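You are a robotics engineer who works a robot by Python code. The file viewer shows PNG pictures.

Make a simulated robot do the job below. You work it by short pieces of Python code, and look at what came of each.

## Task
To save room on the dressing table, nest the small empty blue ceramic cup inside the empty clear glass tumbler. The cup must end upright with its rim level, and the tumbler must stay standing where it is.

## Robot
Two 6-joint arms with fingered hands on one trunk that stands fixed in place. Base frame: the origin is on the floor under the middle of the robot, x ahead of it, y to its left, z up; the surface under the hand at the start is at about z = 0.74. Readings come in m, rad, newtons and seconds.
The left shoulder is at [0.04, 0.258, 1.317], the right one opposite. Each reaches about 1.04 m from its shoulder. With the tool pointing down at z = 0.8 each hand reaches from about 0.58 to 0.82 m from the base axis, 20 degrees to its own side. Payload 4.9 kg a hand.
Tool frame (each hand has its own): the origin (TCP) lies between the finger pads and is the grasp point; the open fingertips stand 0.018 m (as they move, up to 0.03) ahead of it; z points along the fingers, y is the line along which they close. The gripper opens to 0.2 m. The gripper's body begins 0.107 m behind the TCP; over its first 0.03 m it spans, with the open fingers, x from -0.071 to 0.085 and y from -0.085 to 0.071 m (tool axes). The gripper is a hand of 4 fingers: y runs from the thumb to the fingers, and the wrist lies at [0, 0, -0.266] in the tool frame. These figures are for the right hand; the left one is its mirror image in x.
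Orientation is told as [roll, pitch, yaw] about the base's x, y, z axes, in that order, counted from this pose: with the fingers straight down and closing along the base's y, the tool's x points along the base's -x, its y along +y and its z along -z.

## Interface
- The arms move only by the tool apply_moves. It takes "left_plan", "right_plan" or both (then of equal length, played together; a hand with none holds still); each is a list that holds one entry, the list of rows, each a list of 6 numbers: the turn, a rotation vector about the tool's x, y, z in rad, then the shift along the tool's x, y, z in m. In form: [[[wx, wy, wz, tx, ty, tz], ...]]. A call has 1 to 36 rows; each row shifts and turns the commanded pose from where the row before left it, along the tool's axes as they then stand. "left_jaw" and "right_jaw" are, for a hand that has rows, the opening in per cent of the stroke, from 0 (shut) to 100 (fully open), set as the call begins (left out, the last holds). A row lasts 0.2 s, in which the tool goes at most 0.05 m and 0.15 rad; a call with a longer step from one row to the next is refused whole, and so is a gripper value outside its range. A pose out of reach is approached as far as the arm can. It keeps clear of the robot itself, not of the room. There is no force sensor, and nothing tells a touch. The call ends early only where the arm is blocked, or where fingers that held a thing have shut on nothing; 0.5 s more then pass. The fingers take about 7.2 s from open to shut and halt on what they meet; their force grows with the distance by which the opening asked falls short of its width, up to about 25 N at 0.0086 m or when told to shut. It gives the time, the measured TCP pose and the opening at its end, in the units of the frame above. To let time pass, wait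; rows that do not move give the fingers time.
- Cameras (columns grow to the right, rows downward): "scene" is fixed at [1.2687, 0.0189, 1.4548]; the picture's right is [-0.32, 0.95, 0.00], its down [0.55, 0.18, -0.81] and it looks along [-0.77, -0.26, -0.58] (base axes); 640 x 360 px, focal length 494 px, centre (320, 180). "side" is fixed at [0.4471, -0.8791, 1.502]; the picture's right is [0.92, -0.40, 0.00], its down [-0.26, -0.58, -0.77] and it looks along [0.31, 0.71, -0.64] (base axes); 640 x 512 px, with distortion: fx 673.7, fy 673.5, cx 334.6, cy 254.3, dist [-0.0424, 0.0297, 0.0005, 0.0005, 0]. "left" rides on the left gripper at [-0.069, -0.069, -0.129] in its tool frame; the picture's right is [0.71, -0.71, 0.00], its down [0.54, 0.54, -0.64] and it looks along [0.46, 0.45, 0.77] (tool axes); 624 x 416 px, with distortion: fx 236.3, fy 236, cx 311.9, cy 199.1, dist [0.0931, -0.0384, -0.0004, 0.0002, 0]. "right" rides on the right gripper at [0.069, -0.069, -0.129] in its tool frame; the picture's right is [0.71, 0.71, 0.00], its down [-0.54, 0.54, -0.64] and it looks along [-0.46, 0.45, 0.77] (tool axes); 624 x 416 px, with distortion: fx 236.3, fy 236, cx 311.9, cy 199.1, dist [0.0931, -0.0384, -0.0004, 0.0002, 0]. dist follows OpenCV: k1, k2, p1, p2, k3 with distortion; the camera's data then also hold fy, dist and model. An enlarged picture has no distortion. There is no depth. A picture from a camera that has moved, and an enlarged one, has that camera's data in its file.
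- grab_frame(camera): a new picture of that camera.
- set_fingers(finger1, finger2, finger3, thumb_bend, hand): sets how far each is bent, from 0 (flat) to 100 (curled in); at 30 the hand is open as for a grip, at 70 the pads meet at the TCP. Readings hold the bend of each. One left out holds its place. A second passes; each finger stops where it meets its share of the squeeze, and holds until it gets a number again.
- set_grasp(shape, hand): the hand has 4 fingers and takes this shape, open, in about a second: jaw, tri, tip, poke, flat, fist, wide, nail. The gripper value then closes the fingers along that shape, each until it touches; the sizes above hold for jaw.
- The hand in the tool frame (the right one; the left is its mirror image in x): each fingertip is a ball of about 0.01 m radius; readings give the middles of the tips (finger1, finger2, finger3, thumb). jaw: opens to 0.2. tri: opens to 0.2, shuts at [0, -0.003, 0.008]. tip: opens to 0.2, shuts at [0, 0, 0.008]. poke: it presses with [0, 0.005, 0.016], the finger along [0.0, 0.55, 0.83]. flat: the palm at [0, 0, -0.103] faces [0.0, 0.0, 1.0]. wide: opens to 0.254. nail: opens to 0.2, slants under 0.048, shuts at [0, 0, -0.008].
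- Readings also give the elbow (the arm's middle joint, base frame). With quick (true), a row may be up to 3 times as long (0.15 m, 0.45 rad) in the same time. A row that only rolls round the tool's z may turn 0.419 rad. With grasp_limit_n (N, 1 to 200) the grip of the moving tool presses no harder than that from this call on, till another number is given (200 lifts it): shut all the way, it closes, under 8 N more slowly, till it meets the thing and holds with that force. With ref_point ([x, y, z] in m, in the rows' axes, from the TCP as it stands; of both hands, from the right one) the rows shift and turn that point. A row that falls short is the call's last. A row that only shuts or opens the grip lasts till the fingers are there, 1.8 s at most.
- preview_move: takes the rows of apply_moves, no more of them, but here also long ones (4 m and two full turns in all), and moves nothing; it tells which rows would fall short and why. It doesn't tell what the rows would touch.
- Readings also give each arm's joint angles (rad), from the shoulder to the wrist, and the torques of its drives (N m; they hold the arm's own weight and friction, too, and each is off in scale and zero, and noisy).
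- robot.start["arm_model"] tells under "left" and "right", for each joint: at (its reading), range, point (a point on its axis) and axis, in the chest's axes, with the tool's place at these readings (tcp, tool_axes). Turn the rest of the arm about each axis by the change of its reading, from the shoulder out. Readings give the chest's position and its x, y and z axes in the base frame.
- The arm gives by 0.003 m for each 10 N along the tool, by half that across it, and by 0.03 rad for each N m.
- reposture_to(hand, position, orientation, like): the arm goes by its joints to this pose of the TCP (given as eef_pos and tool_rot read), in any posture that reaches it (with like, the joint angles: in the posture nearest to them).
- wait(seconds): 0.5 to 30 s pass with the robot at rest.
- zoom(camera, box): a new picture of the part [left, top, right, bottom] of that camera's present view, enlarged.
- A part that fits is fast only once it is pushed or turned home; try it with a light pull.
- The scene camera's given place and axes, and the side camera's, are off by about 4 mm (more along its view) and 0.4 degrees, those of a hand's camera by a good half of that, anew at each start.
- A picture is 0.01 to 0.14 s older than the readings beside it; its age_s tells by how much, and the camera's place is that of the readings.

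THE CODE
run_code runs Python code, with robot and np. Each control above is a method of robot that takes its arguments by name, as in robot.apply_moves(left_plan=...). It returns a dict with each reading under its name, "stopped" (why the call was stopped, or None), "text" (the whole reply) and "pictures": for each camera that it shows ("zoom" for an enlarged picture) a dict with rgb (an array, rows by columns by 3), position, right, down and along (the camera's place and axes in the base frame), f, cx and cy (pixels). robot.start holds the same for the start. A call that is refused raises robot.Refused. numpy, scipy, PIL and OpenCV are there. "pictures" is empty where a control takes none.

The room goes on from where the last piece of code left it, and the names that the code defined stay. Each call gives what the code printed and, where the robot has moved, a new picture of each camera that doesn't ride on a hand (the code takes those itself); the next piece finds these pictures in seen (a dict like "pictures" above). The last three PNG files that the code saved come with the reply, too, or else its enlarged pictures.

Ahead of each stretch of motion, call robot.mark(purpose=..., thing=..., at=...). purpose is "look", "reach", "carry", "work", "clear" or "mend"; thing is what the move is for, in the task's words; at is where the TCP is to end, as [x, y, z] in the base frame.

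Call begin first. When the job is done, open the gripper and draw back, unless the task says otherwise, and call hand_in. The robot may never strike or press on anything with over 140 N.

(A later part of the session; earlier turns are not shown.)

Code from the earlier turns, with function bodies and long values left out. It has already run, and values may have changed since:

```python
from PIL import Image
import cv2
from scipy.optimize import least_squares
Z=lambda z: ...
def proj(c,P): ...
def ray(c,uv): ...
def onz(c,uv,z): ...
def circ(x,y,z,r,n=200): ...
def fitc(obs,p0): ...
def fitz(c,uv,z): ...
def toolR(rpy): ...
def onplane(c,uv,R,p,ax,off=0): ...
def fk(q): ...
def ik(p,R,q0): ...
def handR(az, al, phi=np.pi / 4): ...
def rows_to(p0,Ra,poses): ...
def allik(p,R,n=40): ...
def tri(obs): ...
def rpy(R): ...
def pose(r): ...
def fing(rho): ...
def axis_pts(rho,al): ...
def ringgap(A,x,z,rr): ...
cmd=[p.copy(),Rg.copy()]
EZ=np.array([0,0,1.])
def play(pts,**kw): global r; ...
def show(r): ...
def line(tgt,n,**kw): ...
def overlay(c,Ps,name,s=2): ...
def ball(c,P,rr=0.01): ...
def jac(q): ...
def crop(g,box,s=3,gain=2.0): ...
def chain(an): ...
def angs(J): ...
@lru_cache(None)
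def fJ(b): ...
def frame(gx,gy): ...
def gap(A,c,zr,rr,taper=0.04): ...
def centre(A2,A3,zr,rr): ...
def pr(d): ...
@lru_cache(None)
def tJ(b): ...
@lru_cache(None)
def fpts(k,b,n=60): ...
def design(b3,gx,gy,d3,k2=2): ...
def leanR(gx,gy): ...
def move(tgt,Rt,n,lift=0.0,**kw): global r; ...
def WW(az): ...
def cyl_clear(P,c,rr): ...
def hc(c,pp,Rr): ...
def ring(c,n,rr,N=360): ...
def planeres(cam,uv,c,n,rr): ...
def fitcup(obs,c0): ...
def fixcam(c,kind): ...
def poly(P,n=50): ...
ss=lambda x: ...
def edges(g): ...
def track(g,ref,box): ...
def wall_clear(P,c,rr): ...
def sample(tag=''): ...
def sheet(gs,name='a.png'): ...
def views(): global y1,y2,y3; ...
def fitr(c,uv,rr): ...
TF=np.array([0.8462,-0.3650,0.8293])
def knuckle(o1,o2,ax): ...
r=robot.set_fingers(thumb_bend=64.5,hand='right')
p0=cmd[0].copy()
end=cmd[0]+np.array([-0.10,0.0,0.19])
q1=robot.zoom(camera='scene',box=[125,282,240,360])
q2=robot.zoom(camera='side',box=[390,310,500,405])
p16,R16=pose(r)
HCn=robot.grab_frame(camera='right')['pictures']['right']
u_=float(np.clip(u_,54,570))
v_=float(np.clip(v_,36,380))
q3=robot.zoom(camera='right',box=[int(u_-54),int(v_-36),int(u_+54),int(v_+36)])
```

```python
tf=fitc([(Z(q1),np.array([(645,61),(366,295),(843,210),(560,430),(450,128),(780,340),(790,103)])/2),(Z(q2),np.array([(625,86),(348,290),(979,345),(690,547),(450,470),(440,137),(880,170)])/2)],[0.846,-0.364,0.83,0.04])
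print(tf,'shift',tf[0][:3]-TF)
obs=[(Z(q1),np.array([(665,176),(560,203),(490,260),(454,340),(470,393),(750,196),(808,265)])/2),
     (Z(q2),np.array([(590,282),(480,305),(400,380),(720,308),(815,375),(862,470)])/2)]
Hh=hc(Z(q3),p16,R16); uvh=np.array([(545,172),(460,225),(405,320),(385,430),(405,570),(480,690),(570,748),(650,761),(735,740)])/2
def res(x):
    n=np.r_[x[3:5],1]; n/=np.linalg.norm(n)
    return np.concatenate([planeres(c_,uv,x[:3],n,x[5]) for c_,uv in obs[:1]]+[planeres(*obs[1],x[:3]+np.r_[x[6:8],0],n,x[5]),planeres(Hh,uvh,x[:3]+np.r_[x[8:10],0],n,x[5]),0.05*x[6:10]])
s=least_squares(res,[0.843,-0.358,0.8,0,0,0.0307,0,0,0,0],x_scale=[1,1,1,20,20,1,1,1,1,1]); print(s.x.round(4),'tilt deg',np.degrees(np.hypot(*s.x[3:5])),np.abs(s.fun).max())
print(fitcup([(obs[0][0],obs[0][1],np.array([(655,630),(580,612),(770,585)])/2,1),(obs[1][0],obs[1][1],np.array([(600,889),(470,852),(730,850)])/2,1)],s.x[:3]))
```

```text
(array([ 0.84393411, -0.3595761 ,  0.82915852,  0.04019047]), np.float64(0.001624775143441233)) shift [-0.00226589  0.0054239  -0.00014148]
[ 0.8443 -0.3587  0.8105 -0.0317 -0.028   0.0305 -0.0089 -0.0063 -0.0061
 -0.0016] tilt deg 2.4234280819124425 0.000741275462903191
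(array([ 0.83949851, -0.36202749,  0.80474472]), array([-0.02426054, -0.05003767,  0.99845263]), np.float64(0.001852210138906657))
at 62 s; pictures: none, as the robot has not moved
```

```python
from scipy.ndimage import map_coordinates, gaussian_filter
def edgepts(cam,c,rr,sign,ok,w=5,thr=4):
    im=gaussian_filter(cv2.cvtColor(cam['rgb'],cv2.COLOR_RGB2GRAY).astype(float),0.7)
    P=proj(cam,ring(c,EZ,rr,240)); T=np.gradient(P,axis=0); N=np.c_[T[:,1],-T[:,0]]; N/=np.linalg.norm(N,axis=1)[:,None]
    N*=np.sign(((P-P.mean(0))*N).sum(1))[:,None]; out=[]; t=np.arange(-w,w+.01,0.1)
    for p_,n_ in zip(P,N):
        if not ok(p_) or p_[1]>im.shape[0]-8: continue
        v=map_coordinates(im,[p_[1]+t*n_[1],p_[0]+t*n_[0]],order=3); gq=sign*np.gradient(v,0.1); i=gq.argmax()
        if gq[i]>thr and 2<i<len(t)-3: out.append(p_+t[i]*n_)
    return np.array(out)
cams=[Z(q1),Z(q2),Hh]
tman=[np.array([(645,61),(366,295),(843,210),(560,430)])/2,np.array([(625,86),(348,290),(979,345),(690,547)])/2,np.array([(440,119),(178,460),(807,600),(340,826),(715,822),(250,225)])/2]
cman=[np.array([(665,188),(560,218),(472,340),(495,405),(795,275),(750,210)])/2,np.array([(590,299),(480,324),(413,400),(720,328),(839,475),(805,395)])/2,np.array([(585,203),(460,258),(404,435),(425,565),(490,675),(630,733),(740,697)])/2]
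data=[]
for i,cam in enumerate(cams):
    t0_=fitz(cam,tman[i],0.8293); tp=edgepts(cam,np.r_[t0_[:2],0.8293],t0_[2]-0.0022,-1,lambda p_:True,w=3)
    t1_=fitz(cam,tp,0.8293); cam=dict(cam); cam['position']=cam['position']+np.r_[np.array([0.8435,-0.3595])-t1_[:2],0]
    hull=proj(cam,ring(np.array([0.8435,-0.3595,0.8293]),EZ,0.0375)).astype(np.float32)
    c0_=fitz(cam,cman[i],0.804)
    cp=edgepts(cam,np.r_[c0_[:2],0.804],c0_[2],1,lambda p_:cv2.pointPolygonTest(hull,(float(p_[0]),float(p_[1])),True)>8,w=4)
    print(i,len(tp),t1_.round(4),len(cp),[fitz(cam,cp,z).round(4).tolist() for z in (0.802,0.804,0.806)]); data.append((cam,cp))
    im=cv2.resize(cam['rgb'].copy(),None,fx=2,fy=2)
    for u,v in np.vstack([tp,cp]): cv2.circle(im,(int(u*2+1),int(v*2+1)),1,(255,255,0),-1)
    if i==2: Image.fromarray(im).save('a.png')
def res(x):
    n=np.r_[x[3:5],1]; n/=np.linalg.norm(n); return np.concatenate([planeres(c_,uv,x[:3],n,x[5]) for c_,uv in data])
s=least_squares(res,[0.842,-0.359,0.804,0,0,0.0278],x_scale=[1,1,1,20,20,1],loss='soft_l1',f_scale=2e-4); print(s.x.round(4),'tilt',np.degrees(np.hypot(*s.x[3:5])),s.fun.std())
```

```text
0 226 [ 0.8447 -0.3603  0.0379] 130 [[0.8379, -0.3625, 0.028], [0.8392, -0.3613, 0.0279], [0.8406, -0.3602, 0.0278]]
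1 218 [ 0.843  -0.3584  0.0377] 110 [[0.8413, -0.3588, 0.0279], [0.8402, -0.3603, 0.0279], [0.8391, -0.3618, 0.0278]]
2 170 [ 0.8454 -0.357   0.0382] 141 [[0.8414, -0.36, 0.0283], [0.8404, -0.3607, 0.0281], [0.8393, -0.3614, 0.028]]
[ 0.8399 -0.3608  0.8047  0.0029  0.006   0.028 ] tilt 0.38075633197882525 0.00014176493607738122
at 62 s; pictures: a.png
```

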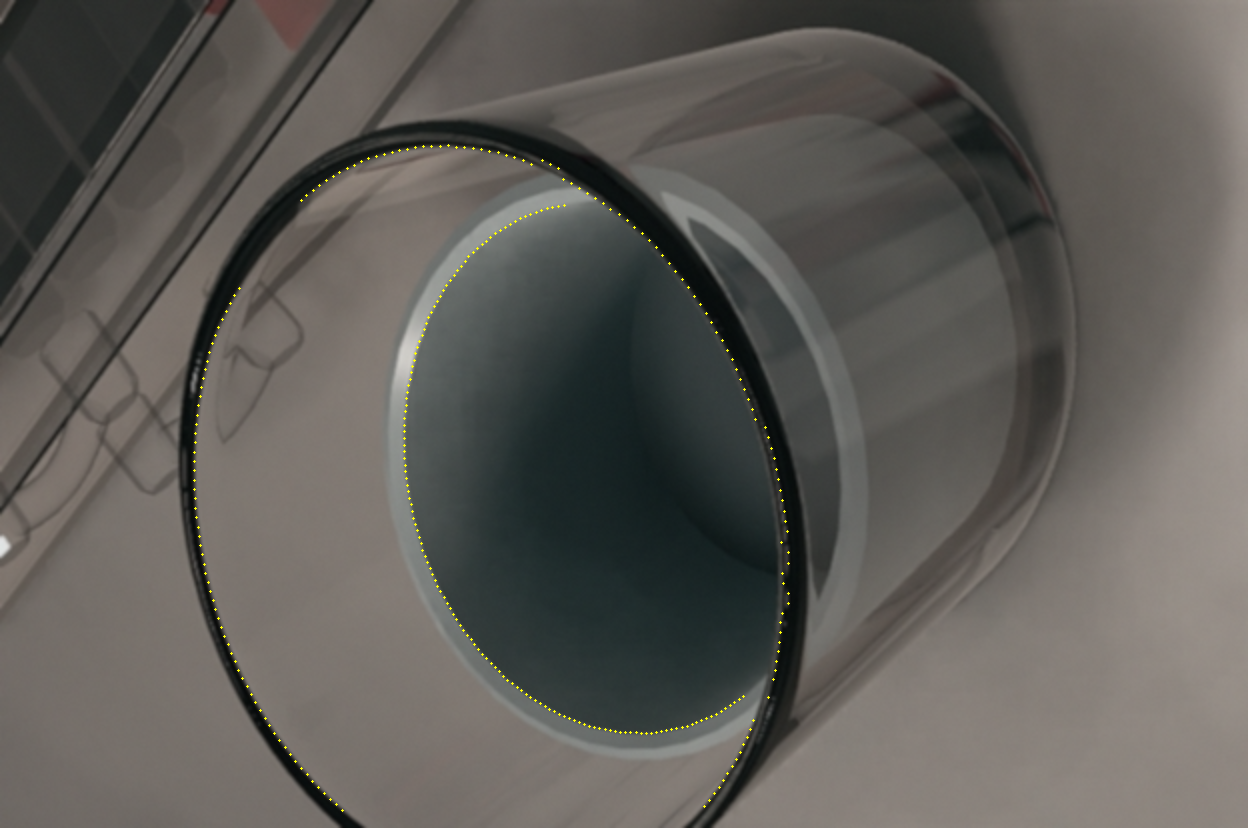

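Request:
hand_in()

```text
Handed in.
```

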